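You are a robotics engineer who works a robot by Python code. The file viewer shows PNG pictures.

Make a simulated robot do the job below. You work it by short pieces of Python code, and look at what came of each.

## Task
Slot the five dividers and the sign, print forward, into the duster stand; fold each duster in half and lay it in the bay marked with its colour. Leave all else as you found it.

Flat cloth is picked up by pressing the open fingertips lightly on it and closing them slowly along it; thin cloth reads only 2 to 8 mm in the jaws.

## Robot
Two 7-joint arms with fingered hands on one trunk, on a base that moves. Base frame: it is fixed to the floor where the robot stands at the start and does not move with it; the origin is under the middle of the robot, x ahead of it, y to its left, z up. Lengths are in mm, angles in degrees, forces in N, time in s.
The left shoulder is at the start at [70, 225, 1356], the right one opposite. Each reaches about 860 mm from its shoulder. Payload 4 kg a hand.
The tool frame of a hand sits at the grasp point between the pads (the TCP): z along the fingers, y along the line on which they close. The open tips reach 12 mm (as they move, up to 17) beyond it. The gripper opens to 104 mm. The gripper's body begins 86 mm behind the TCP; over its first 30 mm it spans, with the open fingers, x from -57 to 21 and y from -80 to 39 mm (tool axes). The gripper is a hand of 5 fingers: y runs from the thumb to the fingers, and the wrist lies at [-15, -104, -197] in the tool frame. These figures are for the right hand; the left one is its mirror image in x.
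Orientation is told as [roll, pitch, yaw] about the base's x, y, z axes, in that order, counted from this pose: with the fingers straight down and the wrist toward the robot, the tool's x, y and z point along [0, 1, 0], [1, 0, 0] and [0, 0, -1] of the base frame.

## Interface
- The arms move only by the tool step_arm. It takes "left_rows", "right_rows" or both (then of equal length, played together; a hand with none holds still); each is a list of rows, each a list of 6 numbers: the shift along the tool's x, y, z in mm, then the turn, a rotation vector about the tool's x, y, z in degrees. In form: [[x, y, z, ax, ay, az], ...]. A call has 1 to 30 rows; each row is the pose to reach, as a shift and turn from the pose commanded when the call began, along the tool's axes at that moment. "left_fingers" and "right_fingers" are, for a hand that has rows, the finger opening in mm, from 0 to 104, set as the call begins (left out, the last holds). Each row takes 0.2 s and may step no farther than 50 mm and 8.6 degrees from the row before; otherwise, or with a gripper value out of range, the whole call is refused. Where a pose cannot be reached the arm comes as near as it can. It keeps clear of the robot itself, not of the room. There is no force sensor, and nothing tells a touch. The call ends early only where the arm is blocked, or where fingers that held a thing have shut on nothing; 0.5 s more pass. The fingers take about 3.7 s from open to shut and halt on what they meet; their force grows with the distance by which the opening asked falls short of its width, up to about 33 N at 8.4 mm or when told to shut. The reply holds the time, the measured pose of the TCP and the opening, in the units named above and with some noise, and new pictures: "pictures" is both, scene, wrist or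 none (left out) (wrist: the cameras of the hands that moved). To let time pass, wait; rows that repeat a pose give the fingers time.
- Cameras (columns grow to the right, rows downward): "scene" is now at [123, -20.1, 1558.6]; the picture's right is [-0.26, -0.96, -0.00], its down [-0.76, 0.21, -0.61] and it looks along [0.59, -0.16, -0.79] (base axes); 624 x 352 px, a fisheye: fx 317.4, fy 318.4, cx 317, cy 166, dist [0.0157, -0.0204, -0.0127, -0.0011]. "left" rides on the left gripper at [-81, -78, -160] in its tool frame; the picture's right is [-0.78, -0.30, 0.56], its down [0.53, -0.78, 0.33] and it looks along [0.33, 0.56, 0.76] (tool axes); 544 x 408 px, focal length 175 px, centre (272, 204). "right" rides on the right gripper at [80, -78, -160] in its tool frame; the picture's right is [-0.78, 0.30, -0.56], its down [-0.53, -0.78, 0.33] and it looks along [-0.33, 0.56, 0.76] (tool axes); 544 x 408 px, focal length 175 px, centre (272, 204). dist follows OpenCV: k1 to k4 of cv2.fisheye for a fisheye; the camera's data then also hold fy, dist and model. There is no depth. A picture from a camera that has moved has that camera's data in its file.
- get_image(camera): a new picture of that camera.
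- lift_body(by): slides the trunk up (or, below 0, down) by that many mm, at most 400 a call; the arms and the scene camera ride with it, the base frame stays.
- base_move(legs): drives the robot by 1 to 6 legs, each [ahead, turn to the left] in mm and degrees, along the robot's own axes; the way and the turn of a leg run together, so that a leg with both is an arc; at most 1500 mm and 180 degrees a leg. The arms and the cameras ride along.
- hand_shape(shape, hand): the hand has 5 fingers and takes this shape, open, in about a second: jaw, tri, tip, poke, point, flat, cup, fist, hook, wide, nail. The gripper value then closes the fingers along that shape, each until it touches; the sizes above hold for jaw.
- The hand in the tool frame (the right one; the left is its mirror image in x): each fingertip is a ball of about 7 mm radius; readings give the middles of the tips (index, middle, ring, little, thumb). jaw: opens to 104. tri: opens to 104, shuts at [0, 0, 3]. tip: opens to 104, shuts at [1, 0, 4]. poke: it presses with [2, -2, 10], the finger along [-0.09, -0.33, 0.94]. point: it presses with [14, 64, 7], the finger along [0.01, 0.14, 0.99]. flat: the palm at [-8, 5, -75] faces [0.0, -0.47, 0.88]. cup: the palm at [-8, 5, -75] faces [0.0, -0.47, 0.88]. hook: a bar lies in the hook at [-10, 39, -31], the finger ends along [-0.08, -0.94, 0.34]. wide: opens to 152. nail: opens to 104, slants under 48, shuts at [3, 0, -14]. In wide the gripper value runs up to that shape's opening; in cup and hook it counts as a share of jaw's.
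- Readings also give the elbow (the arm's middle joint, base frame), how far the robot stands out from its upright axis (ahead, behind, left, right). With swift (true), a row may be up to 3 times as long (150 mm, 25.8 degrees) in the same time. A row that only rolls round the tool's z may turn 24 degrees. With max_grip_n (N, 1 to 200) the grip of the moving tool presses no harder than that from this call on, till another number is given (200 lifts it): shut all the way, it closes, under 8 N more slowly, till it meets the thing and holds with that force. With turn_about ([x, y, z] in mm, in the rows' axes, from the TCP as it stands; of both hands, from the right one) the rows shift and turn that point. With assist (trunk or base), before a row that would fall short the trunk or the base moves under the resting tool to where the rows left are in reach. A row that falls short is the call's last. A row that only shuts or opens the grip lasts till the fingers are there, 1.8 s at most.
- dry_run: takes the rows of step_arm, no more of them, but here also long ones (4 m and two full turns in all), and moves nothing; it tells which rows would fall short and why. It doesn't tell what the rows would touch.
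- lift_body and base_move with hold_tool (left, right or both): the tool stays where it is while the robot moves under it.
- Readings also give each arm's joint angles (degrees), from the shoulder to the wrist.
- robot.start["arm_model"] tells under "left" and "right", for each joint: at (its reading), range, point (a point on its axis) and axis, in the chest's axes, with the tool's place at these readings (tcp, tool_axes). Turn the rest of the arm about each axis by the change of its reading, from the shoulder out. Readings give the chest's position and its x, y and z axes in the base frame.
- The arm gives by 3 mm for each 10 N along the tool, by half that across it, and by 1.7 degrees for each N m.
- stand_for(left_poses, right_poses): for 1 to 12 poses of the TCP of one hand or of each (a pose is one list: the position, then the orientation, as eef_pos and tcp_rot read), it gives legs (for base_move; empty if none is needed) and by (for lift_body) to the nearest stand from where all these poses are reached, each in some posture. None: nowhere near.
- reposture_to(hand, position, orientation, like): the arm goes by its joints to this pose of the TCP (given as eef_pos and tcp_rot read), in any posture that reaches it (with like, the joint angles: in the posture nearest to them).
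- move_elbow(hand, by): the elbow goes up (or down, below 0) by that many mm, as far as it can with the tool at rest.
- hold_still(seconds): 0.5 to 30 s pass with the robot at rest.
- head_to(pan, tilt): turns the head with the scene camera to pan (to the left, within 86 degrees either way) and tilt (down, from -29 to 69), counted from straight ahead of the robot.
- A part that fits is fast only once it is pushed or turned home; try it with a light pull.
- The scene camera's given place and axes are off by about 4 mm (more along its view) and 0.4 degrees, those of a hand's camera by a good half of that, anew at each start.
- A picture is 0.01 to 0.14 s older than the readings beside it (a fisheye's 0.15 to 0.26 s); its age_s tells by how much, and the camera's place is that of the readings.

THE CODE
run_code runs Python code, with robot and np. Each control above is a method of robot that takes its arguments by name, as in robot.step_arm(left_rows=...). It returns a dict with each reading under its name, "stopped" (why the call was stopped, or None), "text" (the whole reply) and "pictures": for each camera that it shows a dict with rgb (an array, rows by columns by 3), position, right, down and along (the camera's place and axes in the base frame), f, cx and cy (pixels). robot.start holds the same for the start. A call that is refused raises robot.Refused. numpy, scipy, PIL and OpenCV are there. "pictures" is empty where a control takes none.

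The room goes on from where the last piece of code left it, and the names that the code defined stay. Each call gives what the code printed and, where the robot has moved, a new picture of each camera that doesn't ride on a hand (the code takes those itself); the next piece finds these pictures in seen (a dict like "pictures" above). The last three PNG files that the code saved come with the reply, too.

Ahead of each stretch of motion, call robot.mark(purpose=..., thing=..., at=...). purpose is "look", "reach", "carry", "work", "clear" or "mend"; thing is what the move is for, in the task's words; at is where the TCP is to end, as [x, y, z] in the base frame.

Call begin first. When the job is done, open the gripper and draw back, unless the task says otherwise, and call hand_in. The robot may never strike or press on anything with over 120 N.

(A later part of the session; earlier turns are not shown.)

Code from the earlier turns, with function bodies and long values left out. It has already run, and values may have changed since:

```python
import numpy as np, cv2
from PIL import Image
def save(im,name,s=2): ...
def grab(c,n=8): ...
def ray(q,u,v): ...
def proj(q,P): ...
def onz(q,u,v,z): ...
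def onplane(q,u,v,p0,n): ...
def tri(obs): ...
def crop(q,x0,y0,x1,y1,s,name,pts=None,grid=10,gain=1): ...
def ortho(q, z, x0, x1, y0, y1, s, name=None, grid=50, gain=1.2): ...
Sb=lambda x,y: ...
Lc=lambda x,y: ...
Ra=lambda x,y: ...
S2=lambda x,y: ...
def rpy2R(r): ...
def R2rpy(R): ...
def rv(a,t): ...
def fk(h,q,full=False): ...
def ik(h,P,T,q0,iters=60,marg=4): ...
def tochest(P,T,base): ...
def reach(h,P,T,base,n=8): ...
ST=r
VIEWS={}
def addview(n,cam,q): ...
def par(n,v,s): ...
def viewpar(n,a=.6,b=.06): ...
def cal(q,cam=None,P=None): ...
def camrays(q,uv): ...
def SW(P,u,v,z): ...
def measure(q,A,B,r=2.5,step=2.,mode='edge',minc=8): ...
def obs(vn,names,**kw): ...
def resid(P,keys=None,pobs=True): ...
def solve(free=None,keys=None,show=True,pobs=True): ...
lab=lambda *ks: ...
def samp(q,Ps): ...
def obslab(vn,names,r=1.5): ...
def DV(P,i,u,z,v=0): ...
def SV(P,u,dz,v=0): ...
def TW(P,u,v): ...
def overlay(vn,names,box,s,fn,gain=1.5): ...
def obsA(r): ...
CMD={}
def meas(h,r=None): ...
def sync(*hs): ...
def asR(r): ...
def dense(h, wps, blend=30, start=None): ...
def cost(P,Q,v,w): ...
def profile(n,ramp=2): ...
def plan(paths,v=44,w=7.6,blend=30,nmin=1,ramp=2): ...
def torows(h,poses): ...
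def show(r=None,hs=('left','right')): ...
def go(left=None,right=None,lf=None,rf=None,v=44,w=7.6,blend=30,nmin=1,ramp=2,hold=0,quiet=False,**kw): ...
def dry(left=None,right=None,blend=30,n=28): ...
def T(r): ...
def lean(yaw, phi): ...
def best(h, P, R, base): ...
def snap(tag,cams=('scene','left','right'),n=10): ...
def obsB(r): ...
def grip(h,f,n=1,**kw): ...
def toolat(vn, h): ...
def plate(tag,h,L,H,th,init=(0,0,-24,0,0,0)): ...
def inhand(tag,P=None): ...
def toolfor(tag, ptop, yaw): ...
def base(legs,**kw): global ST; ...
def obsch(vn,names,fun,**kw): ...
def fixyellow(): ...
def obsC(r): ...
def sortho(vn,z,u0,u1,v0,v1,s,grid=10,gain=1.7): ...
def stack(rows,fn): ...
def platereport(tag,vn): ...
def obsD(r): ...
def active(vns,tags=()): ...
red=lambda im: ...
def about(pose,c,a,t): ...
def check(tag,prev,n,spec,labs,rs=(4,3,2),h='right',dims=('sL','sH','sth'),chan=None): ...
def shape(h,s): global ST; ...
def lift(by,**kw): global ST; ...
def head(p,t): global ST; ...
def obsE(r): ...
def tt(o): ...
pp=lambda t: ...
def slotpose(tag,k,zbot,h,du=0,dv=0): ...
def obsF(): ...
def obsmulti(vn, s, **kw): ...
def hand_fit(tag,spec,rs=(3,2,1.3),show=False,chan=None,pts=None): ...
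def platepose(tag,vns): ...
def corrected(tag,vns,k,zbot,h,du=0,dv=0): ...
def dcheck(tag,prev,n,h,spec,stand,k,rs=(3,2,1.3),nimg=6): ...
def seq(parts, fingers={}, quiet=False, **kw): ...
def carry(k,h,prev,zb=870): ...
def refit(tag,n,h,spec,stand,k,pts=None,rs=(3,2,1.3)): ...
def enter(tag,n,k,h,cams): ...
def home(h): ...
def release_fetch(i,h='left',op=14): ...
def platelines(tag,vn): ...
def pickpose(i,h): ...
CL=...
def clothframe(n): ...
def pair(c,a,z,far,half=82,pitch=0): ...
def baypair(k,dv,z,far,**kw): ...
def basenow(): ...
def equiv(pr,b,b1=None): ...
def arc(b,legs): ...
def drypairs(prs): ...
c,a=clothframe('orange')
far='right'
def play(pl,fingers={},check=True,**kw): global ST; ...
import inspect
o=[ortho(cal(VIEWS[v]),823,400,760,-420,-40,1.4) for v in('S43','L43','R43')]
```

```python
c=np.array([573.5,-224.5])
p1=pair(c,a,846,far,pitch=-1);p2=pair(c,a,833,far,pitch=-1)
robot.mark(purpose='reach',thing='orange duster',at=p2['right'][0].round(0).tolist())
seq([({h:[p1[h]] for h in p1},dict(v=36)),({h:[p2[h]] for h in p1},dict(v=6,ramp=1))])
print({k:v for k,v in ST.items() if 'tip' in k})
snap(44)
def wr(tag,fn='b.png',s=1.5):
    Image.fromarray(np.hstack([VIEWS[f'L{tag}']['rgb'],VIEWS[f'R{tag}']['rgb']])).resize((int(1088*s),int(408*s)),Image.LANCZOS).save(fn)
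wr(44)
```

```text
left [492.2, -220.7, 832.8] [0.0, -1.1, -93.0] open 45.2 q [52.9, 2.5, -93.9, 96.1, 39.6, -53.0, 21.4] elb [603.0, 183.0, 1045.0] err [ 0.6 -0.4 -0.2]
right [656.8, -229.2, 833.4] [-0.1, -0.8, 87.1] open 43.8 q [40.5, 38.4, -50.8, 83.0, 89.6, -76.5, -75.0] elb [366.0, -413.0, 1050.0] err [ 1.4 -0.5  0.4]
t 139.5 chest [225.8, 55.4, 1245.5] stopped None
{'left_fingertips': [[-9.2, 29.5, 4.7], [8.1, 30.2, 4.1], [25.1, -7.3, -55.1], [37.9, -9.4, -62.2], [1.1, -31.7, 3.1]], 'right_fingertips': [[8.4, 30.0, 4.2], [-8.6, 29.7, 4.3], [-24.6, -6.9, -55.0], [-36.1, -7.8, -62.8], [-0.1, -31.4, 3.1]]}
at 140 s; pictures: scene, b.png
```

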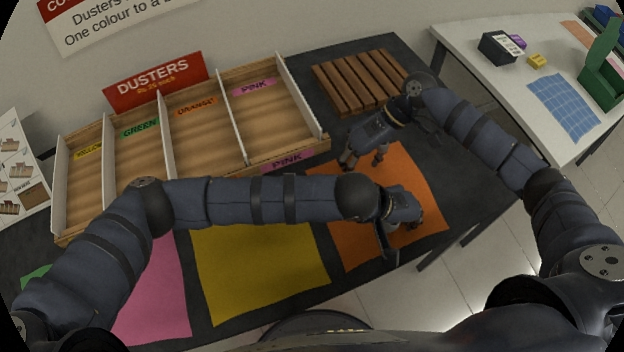

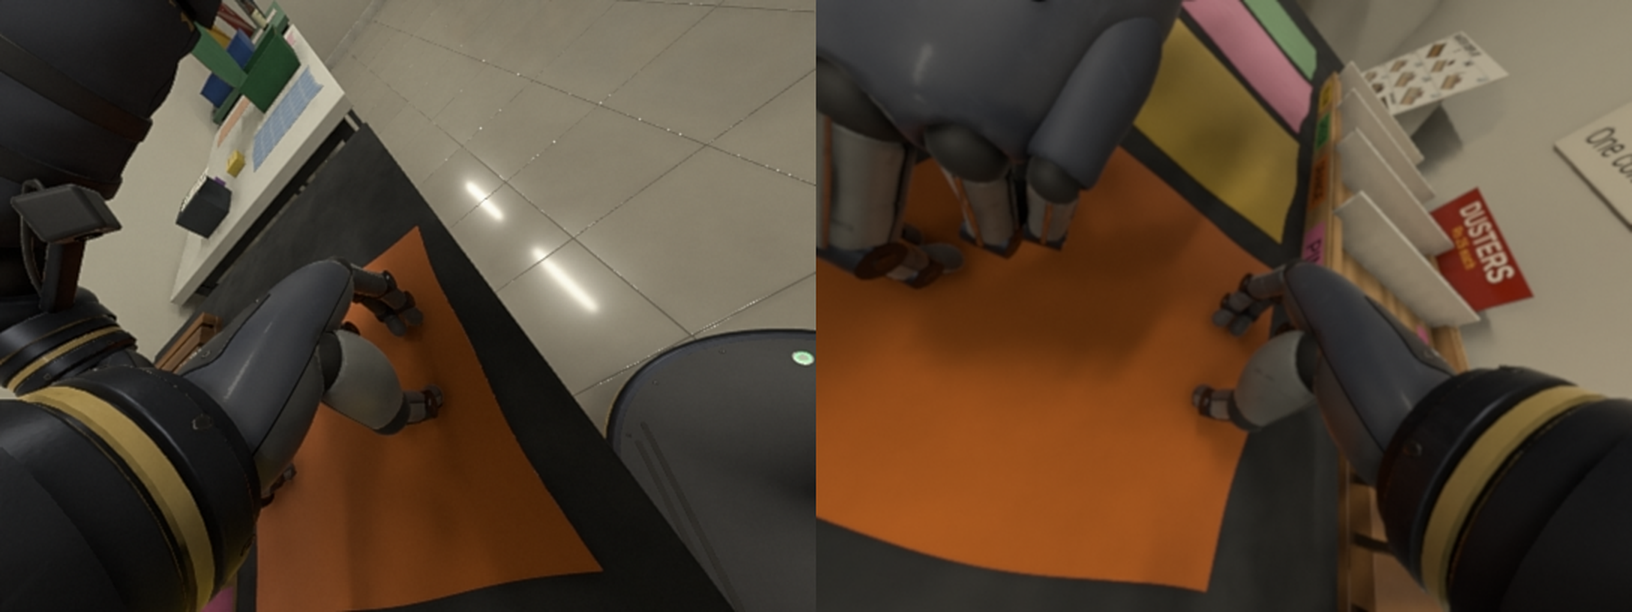

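```python
p3=pair(c,a,831.3,far,pitch=-1)
play({h:[p3[h]]*9 for h in p3},{'left':0,'right':0});show()
print({k:v for k,v in ST.items() if 'tip' in k})
snap(45);wr(45)
```

```text
STOPPED clock: 141.9
left_eef_pos: [492.3, -220.2, 831.1]
left_tcp_rot: [-0.1, -1.1, -93.0]
left_opening: 1.9
left_shape: tri
left_fingertips: [[-8.5, 4.1, 2.3], [8.7, -11.1, -4.0], [25.1, -6.8, -58.9], [35.8, -8.0, -64.4], [-0.5, 4.0, -5.0]]
left_joint angles: [52.8, 2.5, -93.9, 95.9, 39.6, -52.8, 21.3]
left_elbow: [603.0, 184.0, 1044.0]
right_eef_pos: [656.7, -229.0, 830.9]
right_tcp_rot: [0.0, -0.8, 87.1]
right_opening: 4.4
right_shape: tri
right_fingertips: [[10.3, 3.1, 2.1], [-10.0, -9.6, -3.5], [-25.4, -7.6, -57.9], [-36.0, -8.0, -65.3], [0.8, 0.3, -2.5]]
right_joint angles: [40.4, 38.2, -50.9, 82.7, 89.6, -76.4, -75.2]
right_elbow: [366.0, -412.0, 1049.0]
left joints allow a turn about the tool's z of: [80.0, -60.0]
right joints allow a turn about the tool's z of: [110.0, -120.0]
trunk travel left (down, up): [-740.0, 200.0]
robot x, y, heading: [222.6, 55.7, -14.9]
stands out: [580.0, 270.0, 310.0, 500.0]
chest position: [226.1, 55.6, 1245.3]
chest axes: [[0.9672, -0.2538, -0.0001], [0.2538, 0.9672, -0.0002], [0.0001, 0.0002, 1.0]]
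head pan, tilt: [-8.0, 57.1]
stopped in row 9 (left hand): the held thing left the tool; the commanded pose is now the measured one
Traceback (most recent call last):
  File "code85", line 2, in <module>
    play({h:[p3[h]]*9 for h in p3},{'left':0,'right':0});show()
    ~~~~^^^^^^^^^^^^^^^^^^^^^^^^^^^^^^^^^^^^^^^^^^^^^^^^
  File "code80", line 16, in play
    print('STOPPED',r['text']);sync(*pl);raise RuntimeError('stopped')
                                         ^^^^^^^^^^^^^^^^^^^^^^^^^^^^^
RuntimeError: stopped
at 142 s; pictures: scene
```

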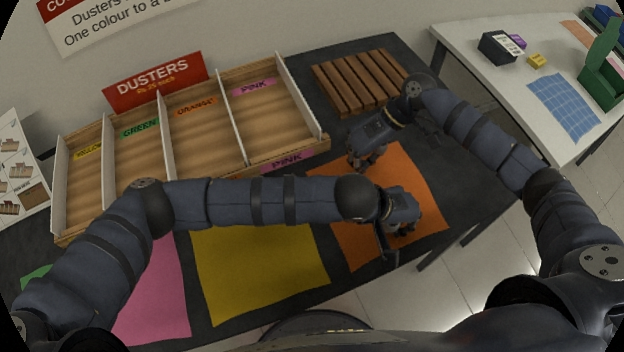

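```python
snap(45);wr(45)
a1=crop(VIEWS['L45'],190,140,370,320,4,'x.png',gain=1.6);a2=crop(VIEWS['R45'],200,140,380,320,4,'y.png',gain=1.6)
Image.fromarray(np.hstack([np.array(Image.open('x.png')),np.array(Image.open('y.png'))])).save('c.png')
import os;os.remove('x.png');os.remove('y.png')
save(VIEWS['S45']['rgb'],'a.png',2)
```

```text
at 142 s; pictures: b.png, c.png, a.png
```

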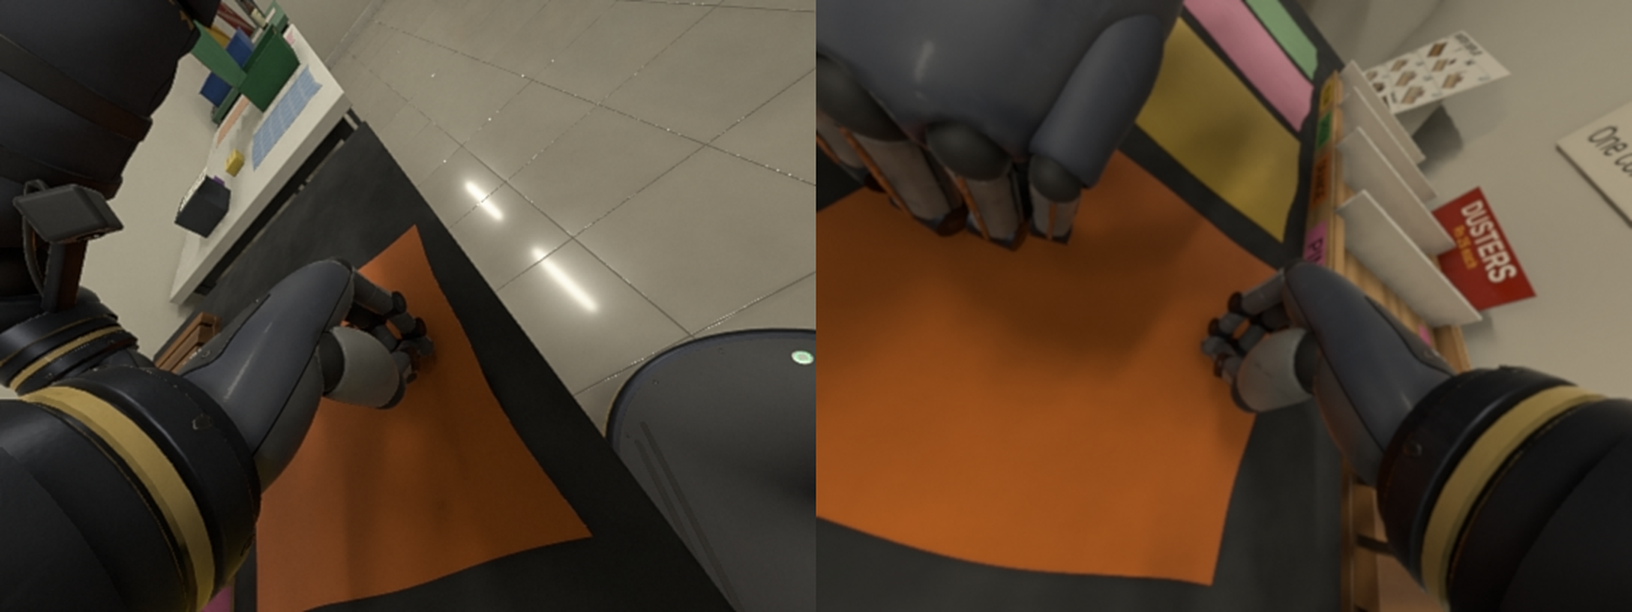

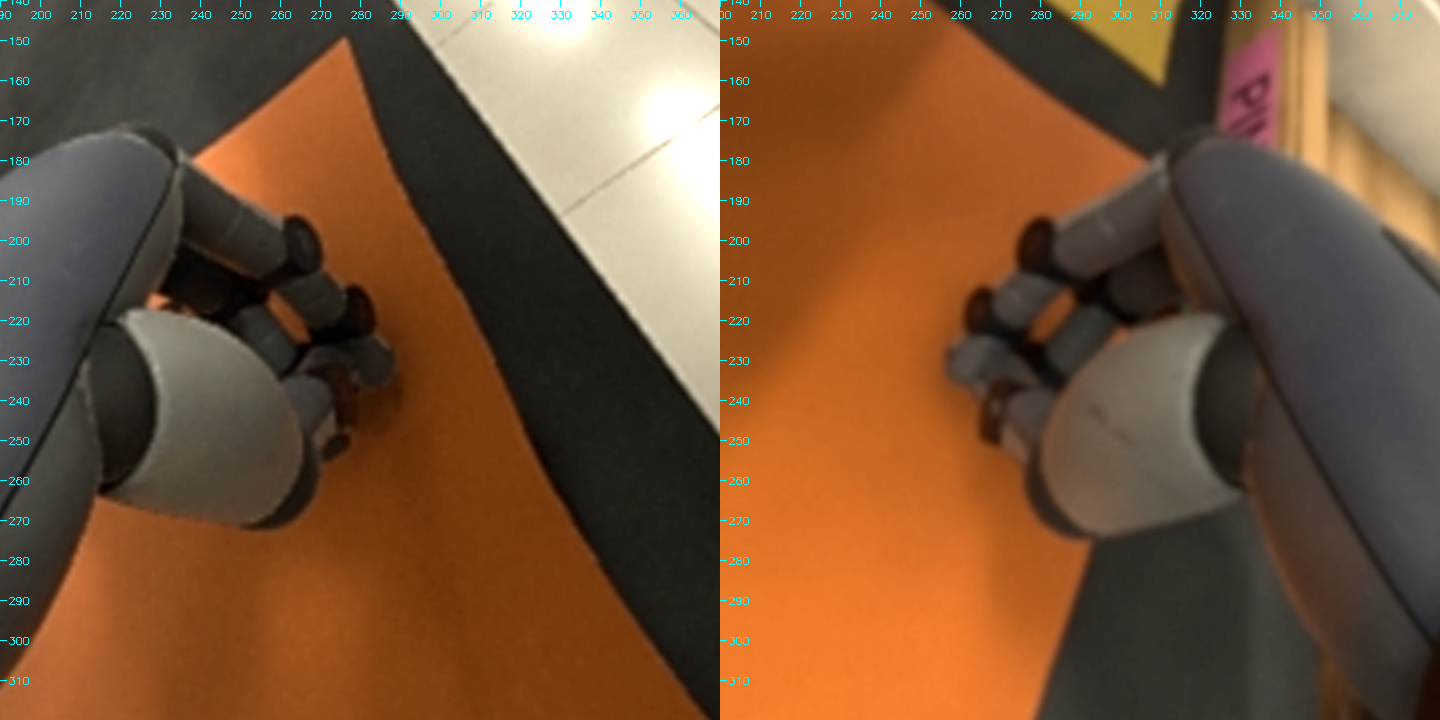

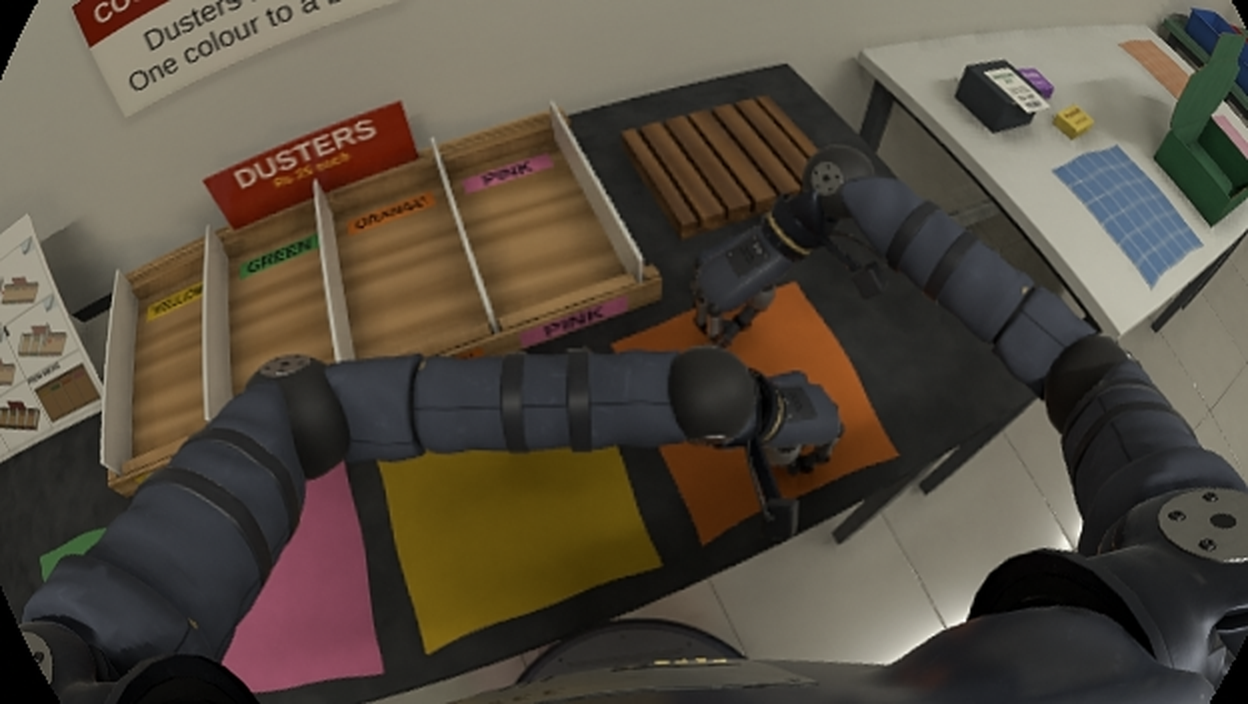

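```python
o=[np.hstack([ortho(cal(VIEWS[v+str(t)]),823,410,740,-390,-60,1.6,gain=1.5) for v in'SLR']) for t in(44,45)]
Image.fromarray(np.vstack(o)).save('c.png')
r=robot.get_image(camera='left');print(r['text'])
print(robot.start['text'][:3000])
```

```text
taken
clock: 0.0
left_eef_pos: [567.1, 45.6, 1078.7]
left_tcp_rot: [0.0, -0.1, 0.1]
left_opening: 103.6
left_shape: jaw
left_fingertips: [[-6.5, 58.2, 3.4], [11.1, 58.9, 4.0], [28.5, 59.8, 0.5], [43.1, 56.9, -19.2], [0.7, -59.4, 2.3]]
left_joint angles: [40.0, 9.1, -40.4, 102.3, 8.9, -98.6, 41.9]
left_elbow: [293.0, 265.0, 1114.0]
right_eef_pos: [310.8, -352.6, 1020.3]
right_tcp_rot: [0.0, 0.0, 0.0]
right_opening: 103.7
right_shape: jaw
right_fingertips: [[5.9, 59.2, 3.1], [-11.0, 59.5, 3.8], [-28.2, 58.1, 0.4], [-42.8, 56.0, -19.7], [-0.5, -58.9, 1.7]]
right_joint angles: [-40.1, 33.5, 29.4, 143.2, 38.2, -71.2, 12.0]
right_elbow: [-90.0, -415.0, 1138.0]
trunk travel left (down, up): [-851.0, 89.0]
robot x, y, heading: [1.1, -1.9, -0.1]
stands out: [640.0, 270.0, 330.0, 490.0]
chest position: [0.2, -0.2, 1355.6]
chest axes: [[1.0, 0.0, -0.0001], [0.0, 1.0, 0.0001], [0.0001, -0.0001, 1.0]]
head pan, tilt: [-15.3, 52.4]
at 142 s; pictures: c.png
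```

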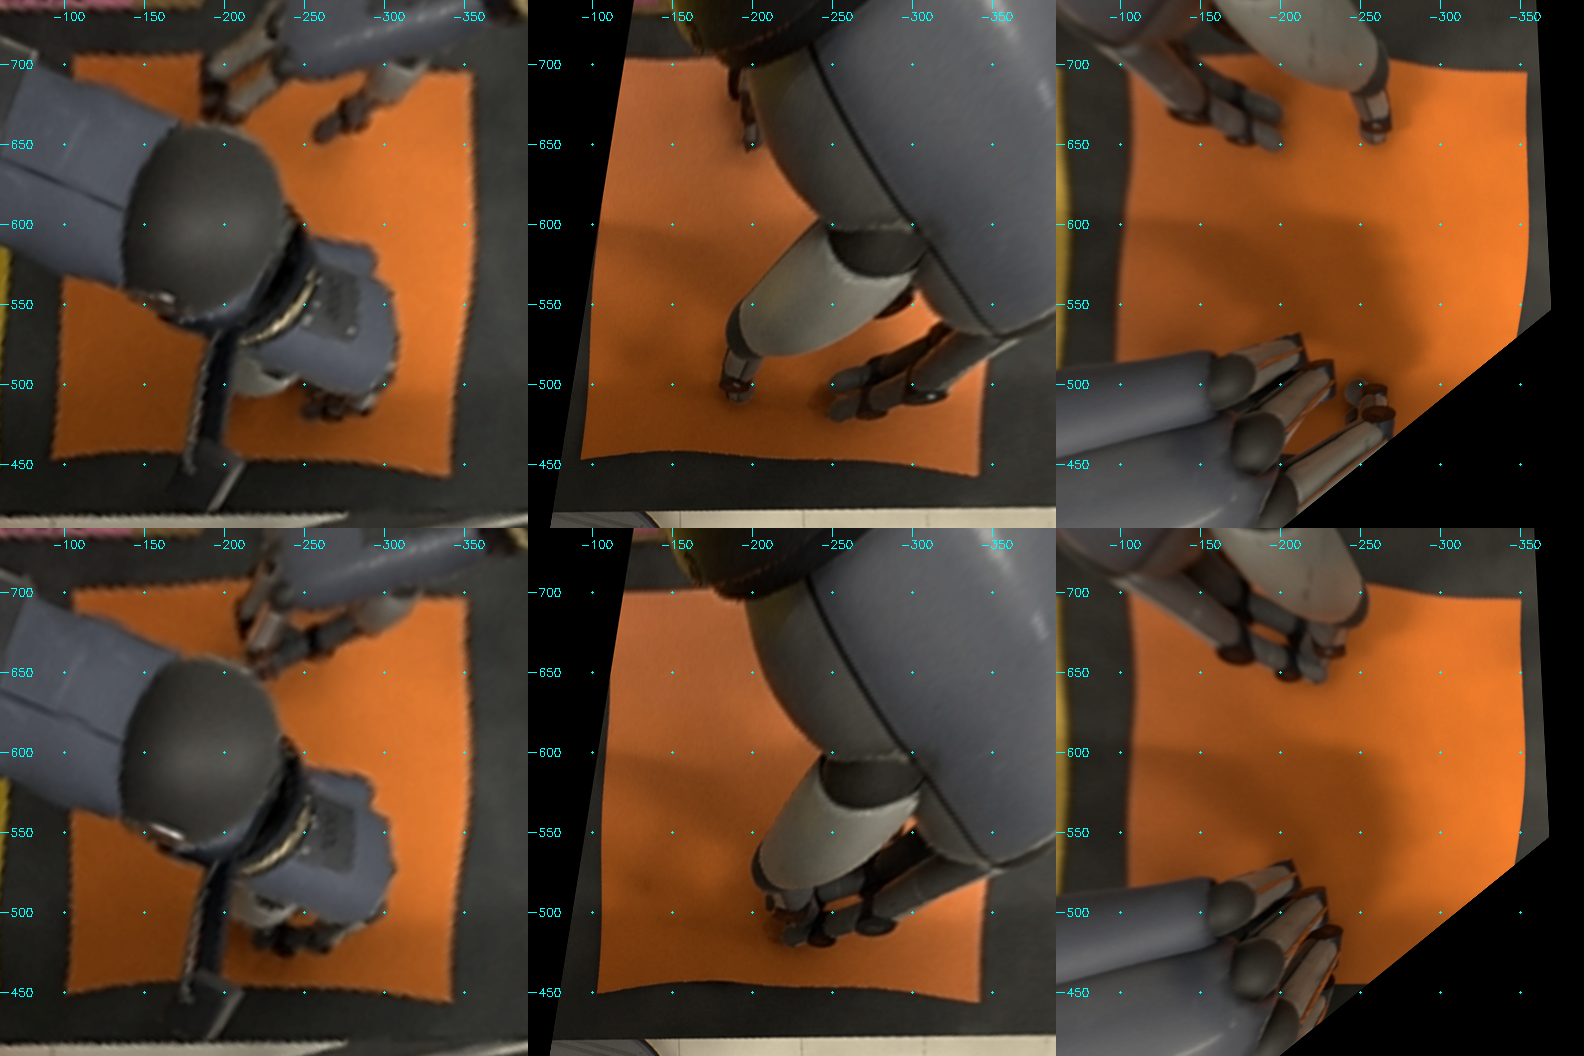

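```python
import matplotlib
```

```text
Traceback (most recent call last):
  File "code88", line 1, in <module>
    import matplotlib
ModuleNotFoundError: No module named 'matplotlib'
at 142 s; pictures: none, as the robot has not moved
```

```python
def edgeprof(v,axis,lo,hi,t0,t1,sign):
    q=cal(VIEWS[v]);T=np.arange(t0,t1,1.);S=np.arange(lo,hi,.1)
    TT,SS=np.meshgrid(T,S,indexing='ij')
    P=np.stack([SS,TT,np.full_like(TT,823)],-1) if axis==0 else np.stack([TT,SS,np.full_like(TT,823)],-1)
    uv=proj(q,P).astype(np.float32);im=cv2.remap(q['rgb'].astype(np.float32),uv[...,0],uv[...,1],cv2.INTER_LINEAR)[...,0]
    a0=im[:,:15].mean(1,keepdims=True);a1=im[:,-15:].mean(1,keepdims=True)
    f=np.clip((im-a0)/(a1-a0),0,1);return T,hi-f.sum(1)*.1
W=np.full((900,1100,3),255,np.uint8)
def pl_(T,E,row,col):
    pts=np.c_[(T-T[0])*4+30,row-(E-np.median(E))*14].astype(np.int32);cv2.polylines(W,[pts],False,col,1,cv2.LINE_AA)
T,E=edgeprof('L44',0,432,468,-338,-96,1);pl_(T,E,150,(255,0,0))
T,E=edgeprof('L45',0,432,468,-338,-106,1);pl_(T,E,180,(0,0,255))
T,E=edgeprof('L43',1,-118,-84,458,700,1);pl_(T,E,450,(255,0,0))
T,E=edgeprof('R43',1,-366,-332,470,690,1);pl_(T,E,700,(0,128,0))
for i in range(11):cv2.line(W,(30+i*100,0),(30+i*100,900),(220,220,220),1)
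Image.fromarray(W).save('a.png')
def enh(v):
    o=ortho(cal(VIEWS[v]),823,430,720,-370,-80,2.4,grid=0,gain=1).astype(float)[...,0]
    o=cv2.GaussianBlur(o,(0,0),1.5);m=o>80
    b=cv2.GaussianBlur(o*m,(0,0),40)/np.maximum(cv2.GaussianBlur(m*1.,(0,0),40),1e-3)
    return np.clip(128+(o/np.maximum(b,1)-1)*900,0,255).astype(np.uint8)
Image.fromarray(np.vstack([np.hstack([enh('R44'),enh('R45')]),np.hstack([enh('L44'),enh('L45')])])).save('c.png')
```

```text
at 142 s; pictures: a.png, c.png
```

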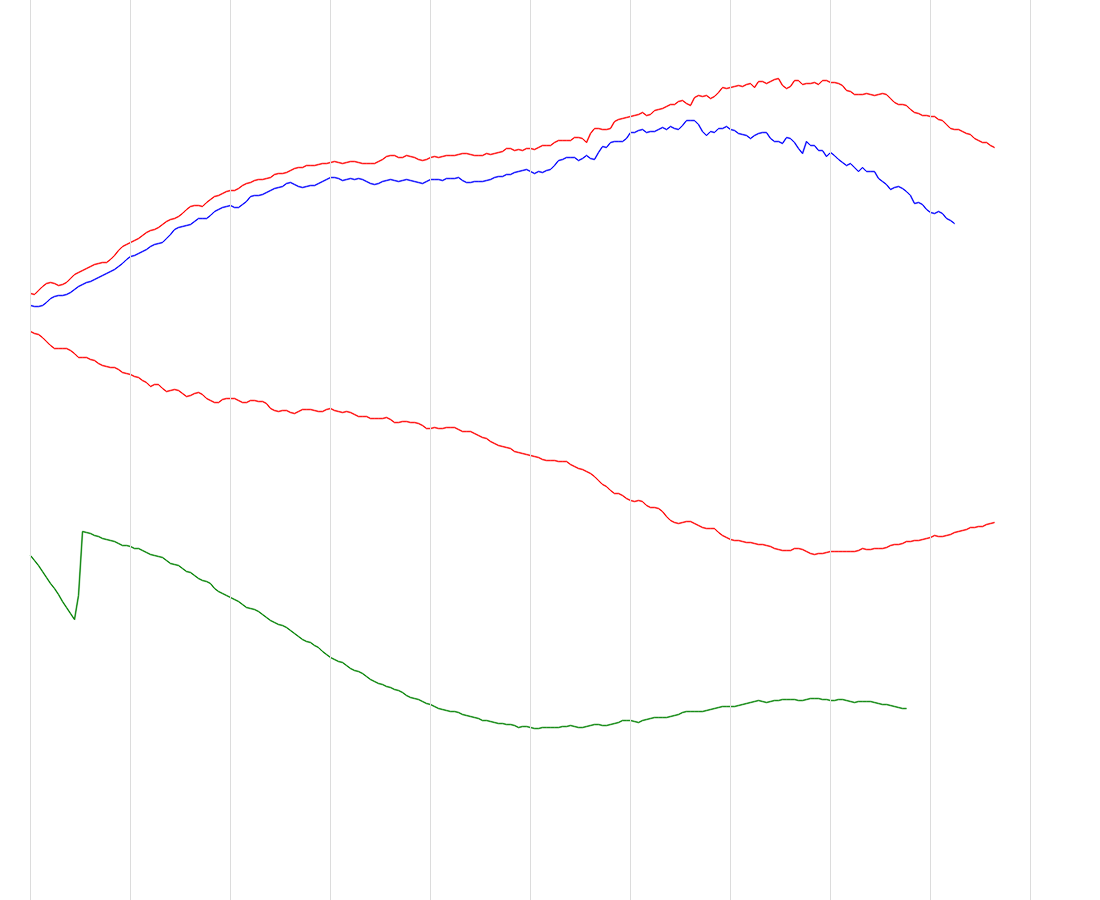

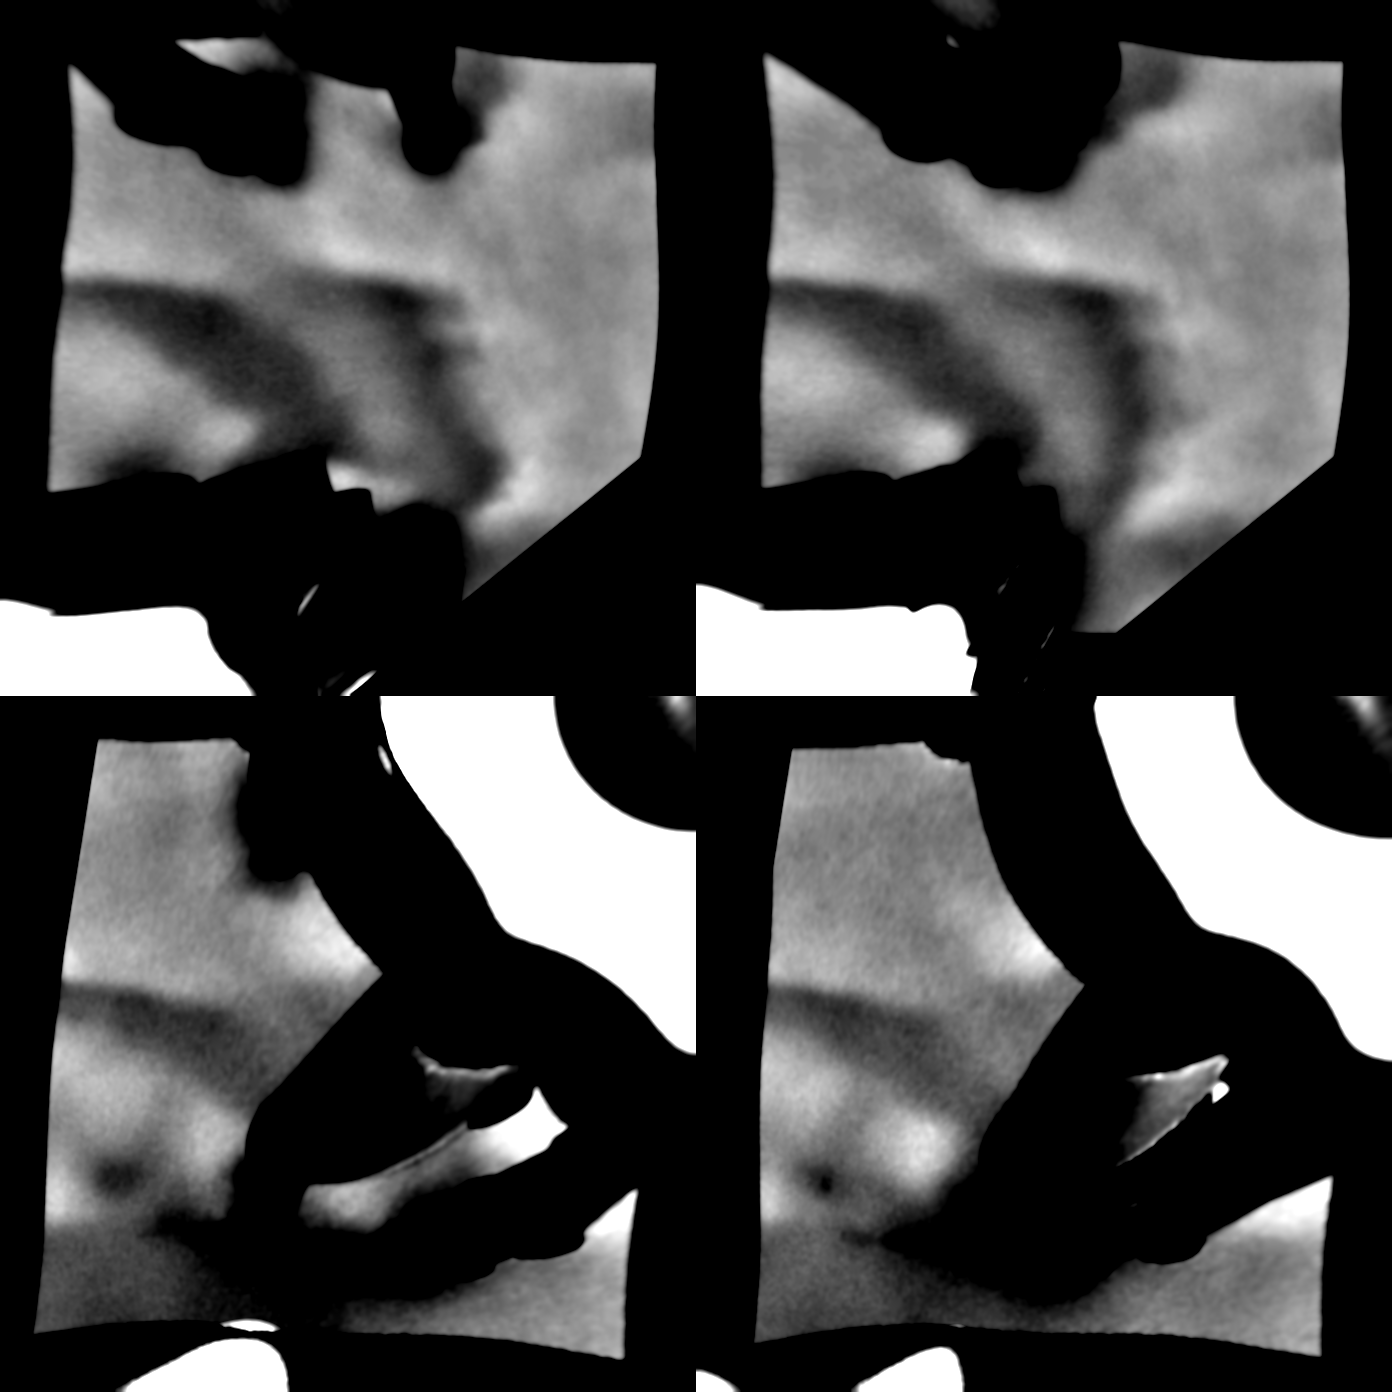

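```python
p=pair(c,a,856,far,pitch=-1)
robot.mark(purpose='work',thing='orange duster',at=p['right'][0].round(0).tolist())
go(left=[p['left']],right=[p['right']],v=12,ramp=1)
print({k:v for k,v in ST.items() if 'tip' in k})
snap(46);wr(46)
def tipcrop(t,fn='c.png',g=1.6):
    A=[cv2.resize(np.clip(VIEWS[k+str(t)]['rgb'][140:320,x:x+180]*g,0,255).astype(np.uint8),None,fx=4,fy=4,interpolation=cv2.INTER_CUBIC) for k,x in(('L',190),('R',180))]
    Image.fromarray(np.hstack(A)).save(fn)
tipcrop(46)
```

```text
left [491.3, -220.6, 856.2] [-0.1, -1.1, -93.0] open 0.0 q [54.6, 2.5, -92.3, 98.9, 41.0, -55.9, 22.2] elb [609.0, 182.0, 1053.0] err [-0.3 -0.3  0.2]
right [655.4, -229.2, 856.1] [-0.1, -0.9, 87.1] open 0.0 q [41.6, 39.6, -50.0, 86.0, 90.4, -78.2, -72.3] elb [365.0, -419.0, 1057.0] err [ 0.  -0.5  0.1]
t 143.2 chest [226.0, 55.2, 1245.4] stopped None
{'left_fingertips': [[-10.1, 4.7, 5.8], [10.5, -7.0, -2.3], [25.4, -6.5, -56.6], [36.7, -7.8, -61.3], [-0.7, 2.5, -0.1]], 'right_fingertips': [[10.2, 4.1, 4.9], [-9.0, -2.1, 2.0], [-24.5, -6.9, -54.5], [-36.4, -8.3, -62.2], [2.2, -3.0, 3.5]]}
at 144 s; pictures: scene, b.png, c.png
```

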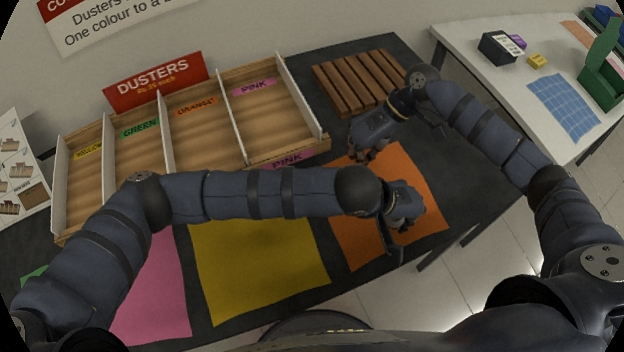

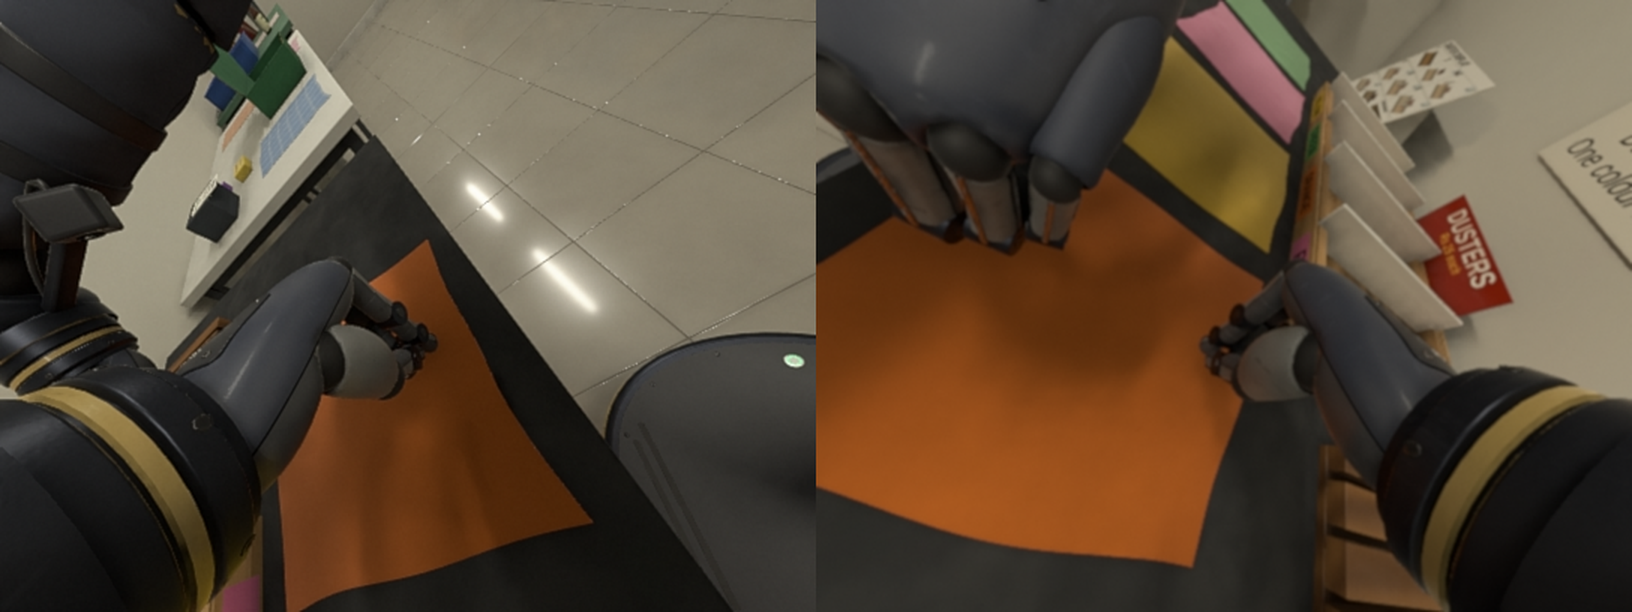

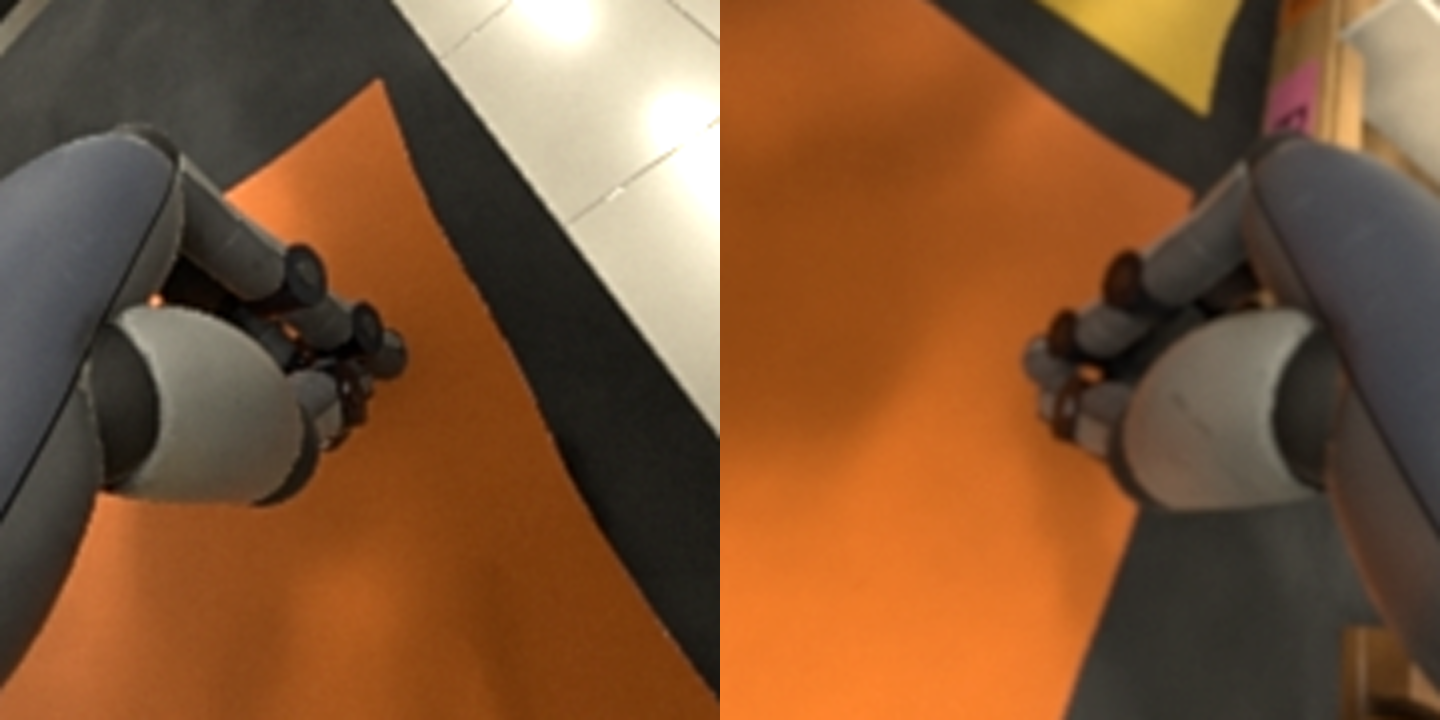

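```python
c=np.array([573.,-226.5]);a=-1.5
p1=pair(c,a,842,far,pitch=-1);p2=pair(c,a,832,far,pitch=-1)
robot.mark(purpose='mend',thing='orange duster',at=p2['right'][0].round(0).tolist())
shape('left','jaw');shape('right','jaw')
def tips():
    for h in('left','right'):
        T=np.array(ST[h+'_fingertips']);p,R=meas(h);Wd=p+T@R.T
        print(h,'open',ST[h+'_opening'],'tool',T.tolist(),'bottom z',(Wd[:,2]-7).round(1))
tips()
seq([({h:[p1[h]] for h in p1},dict(v=4,ramp=1,nmin=5)),({h:[p2[h]] for h in p1},dict(v=4,ramp=1))],fingers={'left':70,'right':70})
tips();snap(47);wr(47);tipcrop(47)
```

```text
left jaw 95.0 [[-9.1, 56.9, 4.2], [12.9, 53.9, 6.2], [28.3, 53.4, 1.2], [43.5, 47.8, -14.6], [2.2, -59.8, 1.5]] None
right jaw 101.4 [[8.5, 56.5, 3.9], [-11.6, 58.5, 4.4], [-28.9, 55.5, 1.9], [-44.7, 48.1, -14.8], [0.0, -58.3, 2.1]] None
left open 100.0 tool [[-5.6, 58.6, 2.9], [11.1, 58.3, 4.1], [28.5, 58.7, 0.7], [42.9, 55.8, -19.0], [0.5, -58.6, 0.5]] bottom z [847.1 845.9 849.3 868.9 847.3]
right open 101.4 tool [[8.5, 56.5, 3.9], [-11.6, 58.5, 4.4], [-28.9, 55.5, 1.9], [-44.7, 48.1, -14.8], [0.0, -58.3, 2.1]] bottom z [845.6 845.1 847.6 864.2 845.6]
left [490.7, -224.7, 832.5] [-0.1, -1.0, -91.7] open 68.9 q [52.1, 1.7, -93.4, 95.6, 38.2, -53.9, 22.6] elb [600.0, 180.0, 1041.0] err [-0.3 -0.3  0.5]
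right [655.4, -228.9, 832.7] [-0.1, -0.8, 88.5] open 69.1 q [40.5, 38.1, -50.7, 82.7, 89.7, -77.4, -76.2] elb [367.0, -412.0, 1049.0] err [ 0.4 -0.3  0.7]
t 147.6 chest [225.8, 55.5, 1245.5] stopped None
left open 68.9 tool [[-6.1, 42.0, 3.9], [11.0, 42.5, 3.8], [28.5, 42.6, 0.7], [42.8, 42.9, -13.1], [0.6, -43.1, 3.3]] bottom z [822.3 822.4 825.5 839.3 821.4]
right open 69.1 tool [[6.9, 42.2, 4.3], [-11.2, 42.1, 4.3], [-27.3, 43.3, -0.4], [-43.5, 45.2, -13.3], [0.3, -42.0, 3.0]] bottom z [822.  822.  826.8 839.7 822.1]
at 148 s; pictures: scene, b.png, c.png
```

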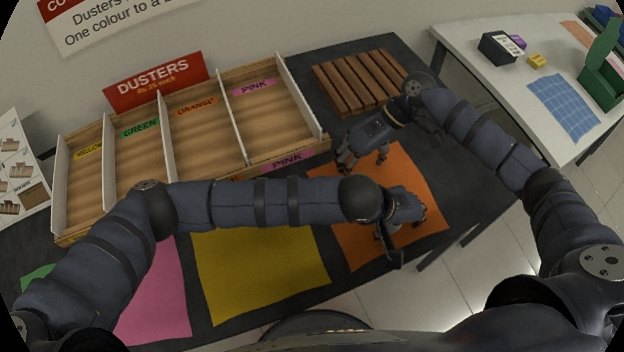

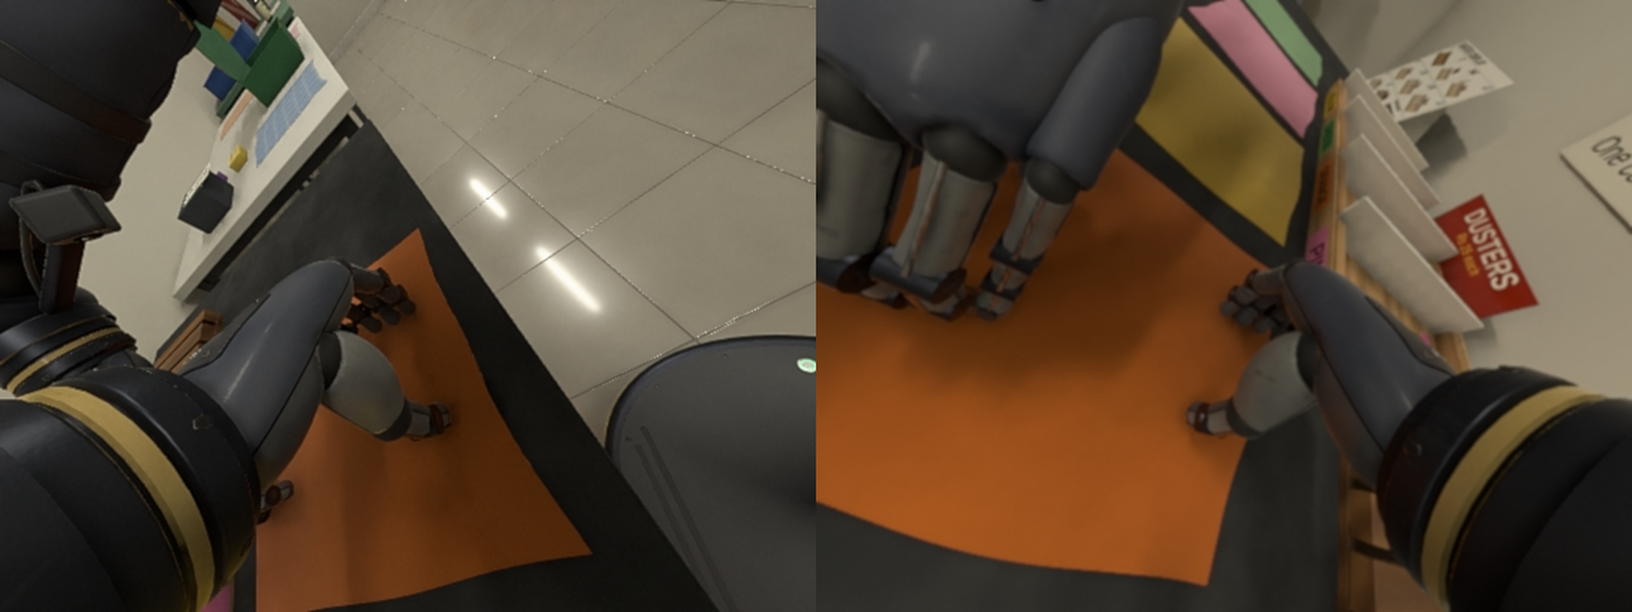

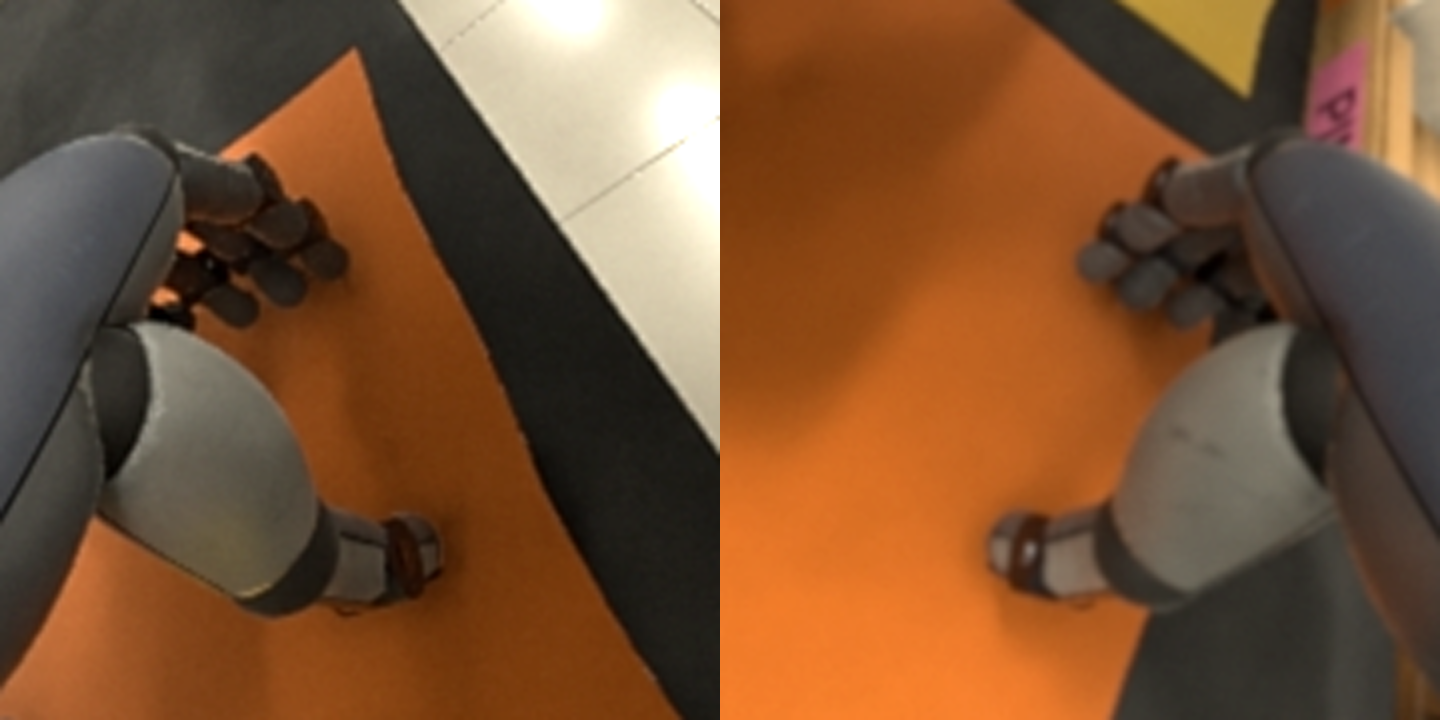

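```python
def edges(t,cy=None):
    cy=cy or c[1];out=[]
    for v,x,s in(('L',c[0]-105,1),('L',c[0]-112,-1),('R',c[0]+40,1),('R',c[0]+105,-1),('S',c[0]+120,1),('S',c[0],-1)):
        try:
            T,E=edgeprof(v+str(t),1,cy+s*105-32,cy+s*105+32,x-3,x+3,1);out.append(round(float(E.mean()),1))
        except Exception as e: out.append(None)
    print('near L,R | far L,R | scene farL, midR',out)
def tops(t,fn='a.png',z=823,s=1.6,cc=None):
    cc=c if cc is None else cc
    Image.fromarray(np.hstack([ortho(cal(VIEWS[v+str(t)]),z,cc[0]-165,cc[0]+165,cc[1]-165,cc[1]+165,s,gain=1.5) for v in'SLR'])).save(fn)
edges(47)
p3=pair(c,a,831,far,pitch=-1)
play({h:[p3[h]]*3 for h in p3},{'left':58,'right':58});show();tips()
snap(48);edges(48);tops(48);tipcrop(48)
```

```text
near L,R | far L,R | scene farL, midR [-104.6, -342.5, -108.0, -352.9, -106.9, -354.1]
left [491.1, -224.8, 830.8] [-0.1, -0.9, -91.8] open 33.5 q [52.0, 1.7, -93.4, 95.3, 38.3, -53.8, 22.4] elb [599.0, 179.0, 1041.0] err [ 0.1 -0.4 -0.2]
right [655.3, -228.1, 831.4] [-0.1, -1.0, 88.5] open 29.4 q [40.4, 38.0, -50.7, 82.6, 89.8, -77.3, -76.4] elb [367.0, -411.0, 1048.0] err [0.3 0.5 0.4]
t 148.7 chest [225.9, 55.2, 1245.3] stopped None
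left open 33.5 tool [[-6.2, 17.1, 1.1], [11.1, 24.9, 1.9], [27.0, 28.1, 0.8], [41.9, 29.7, -12.2], [-1.6, -2.5, -4.0]] bottom z [823.  822.3 823.4 836.4 827.8]
right open 29.4 tool [[6.0, 16.8, 1.9], [-10.7, 23.1, 3.2], [-27.1, 21.8, 0.3], [-44.0, 24.2, -11.7], [0.6, -7.5, -0.6]] bottom z [822.8 821.6 824.5 836.6 824.9]
near L,R | far L,R | scene farL, midR [-143.2, -330.3, -123.7, -334.6, -142.4, -338.2]
at 149 s; pictures: scene, a.png, c.png
```

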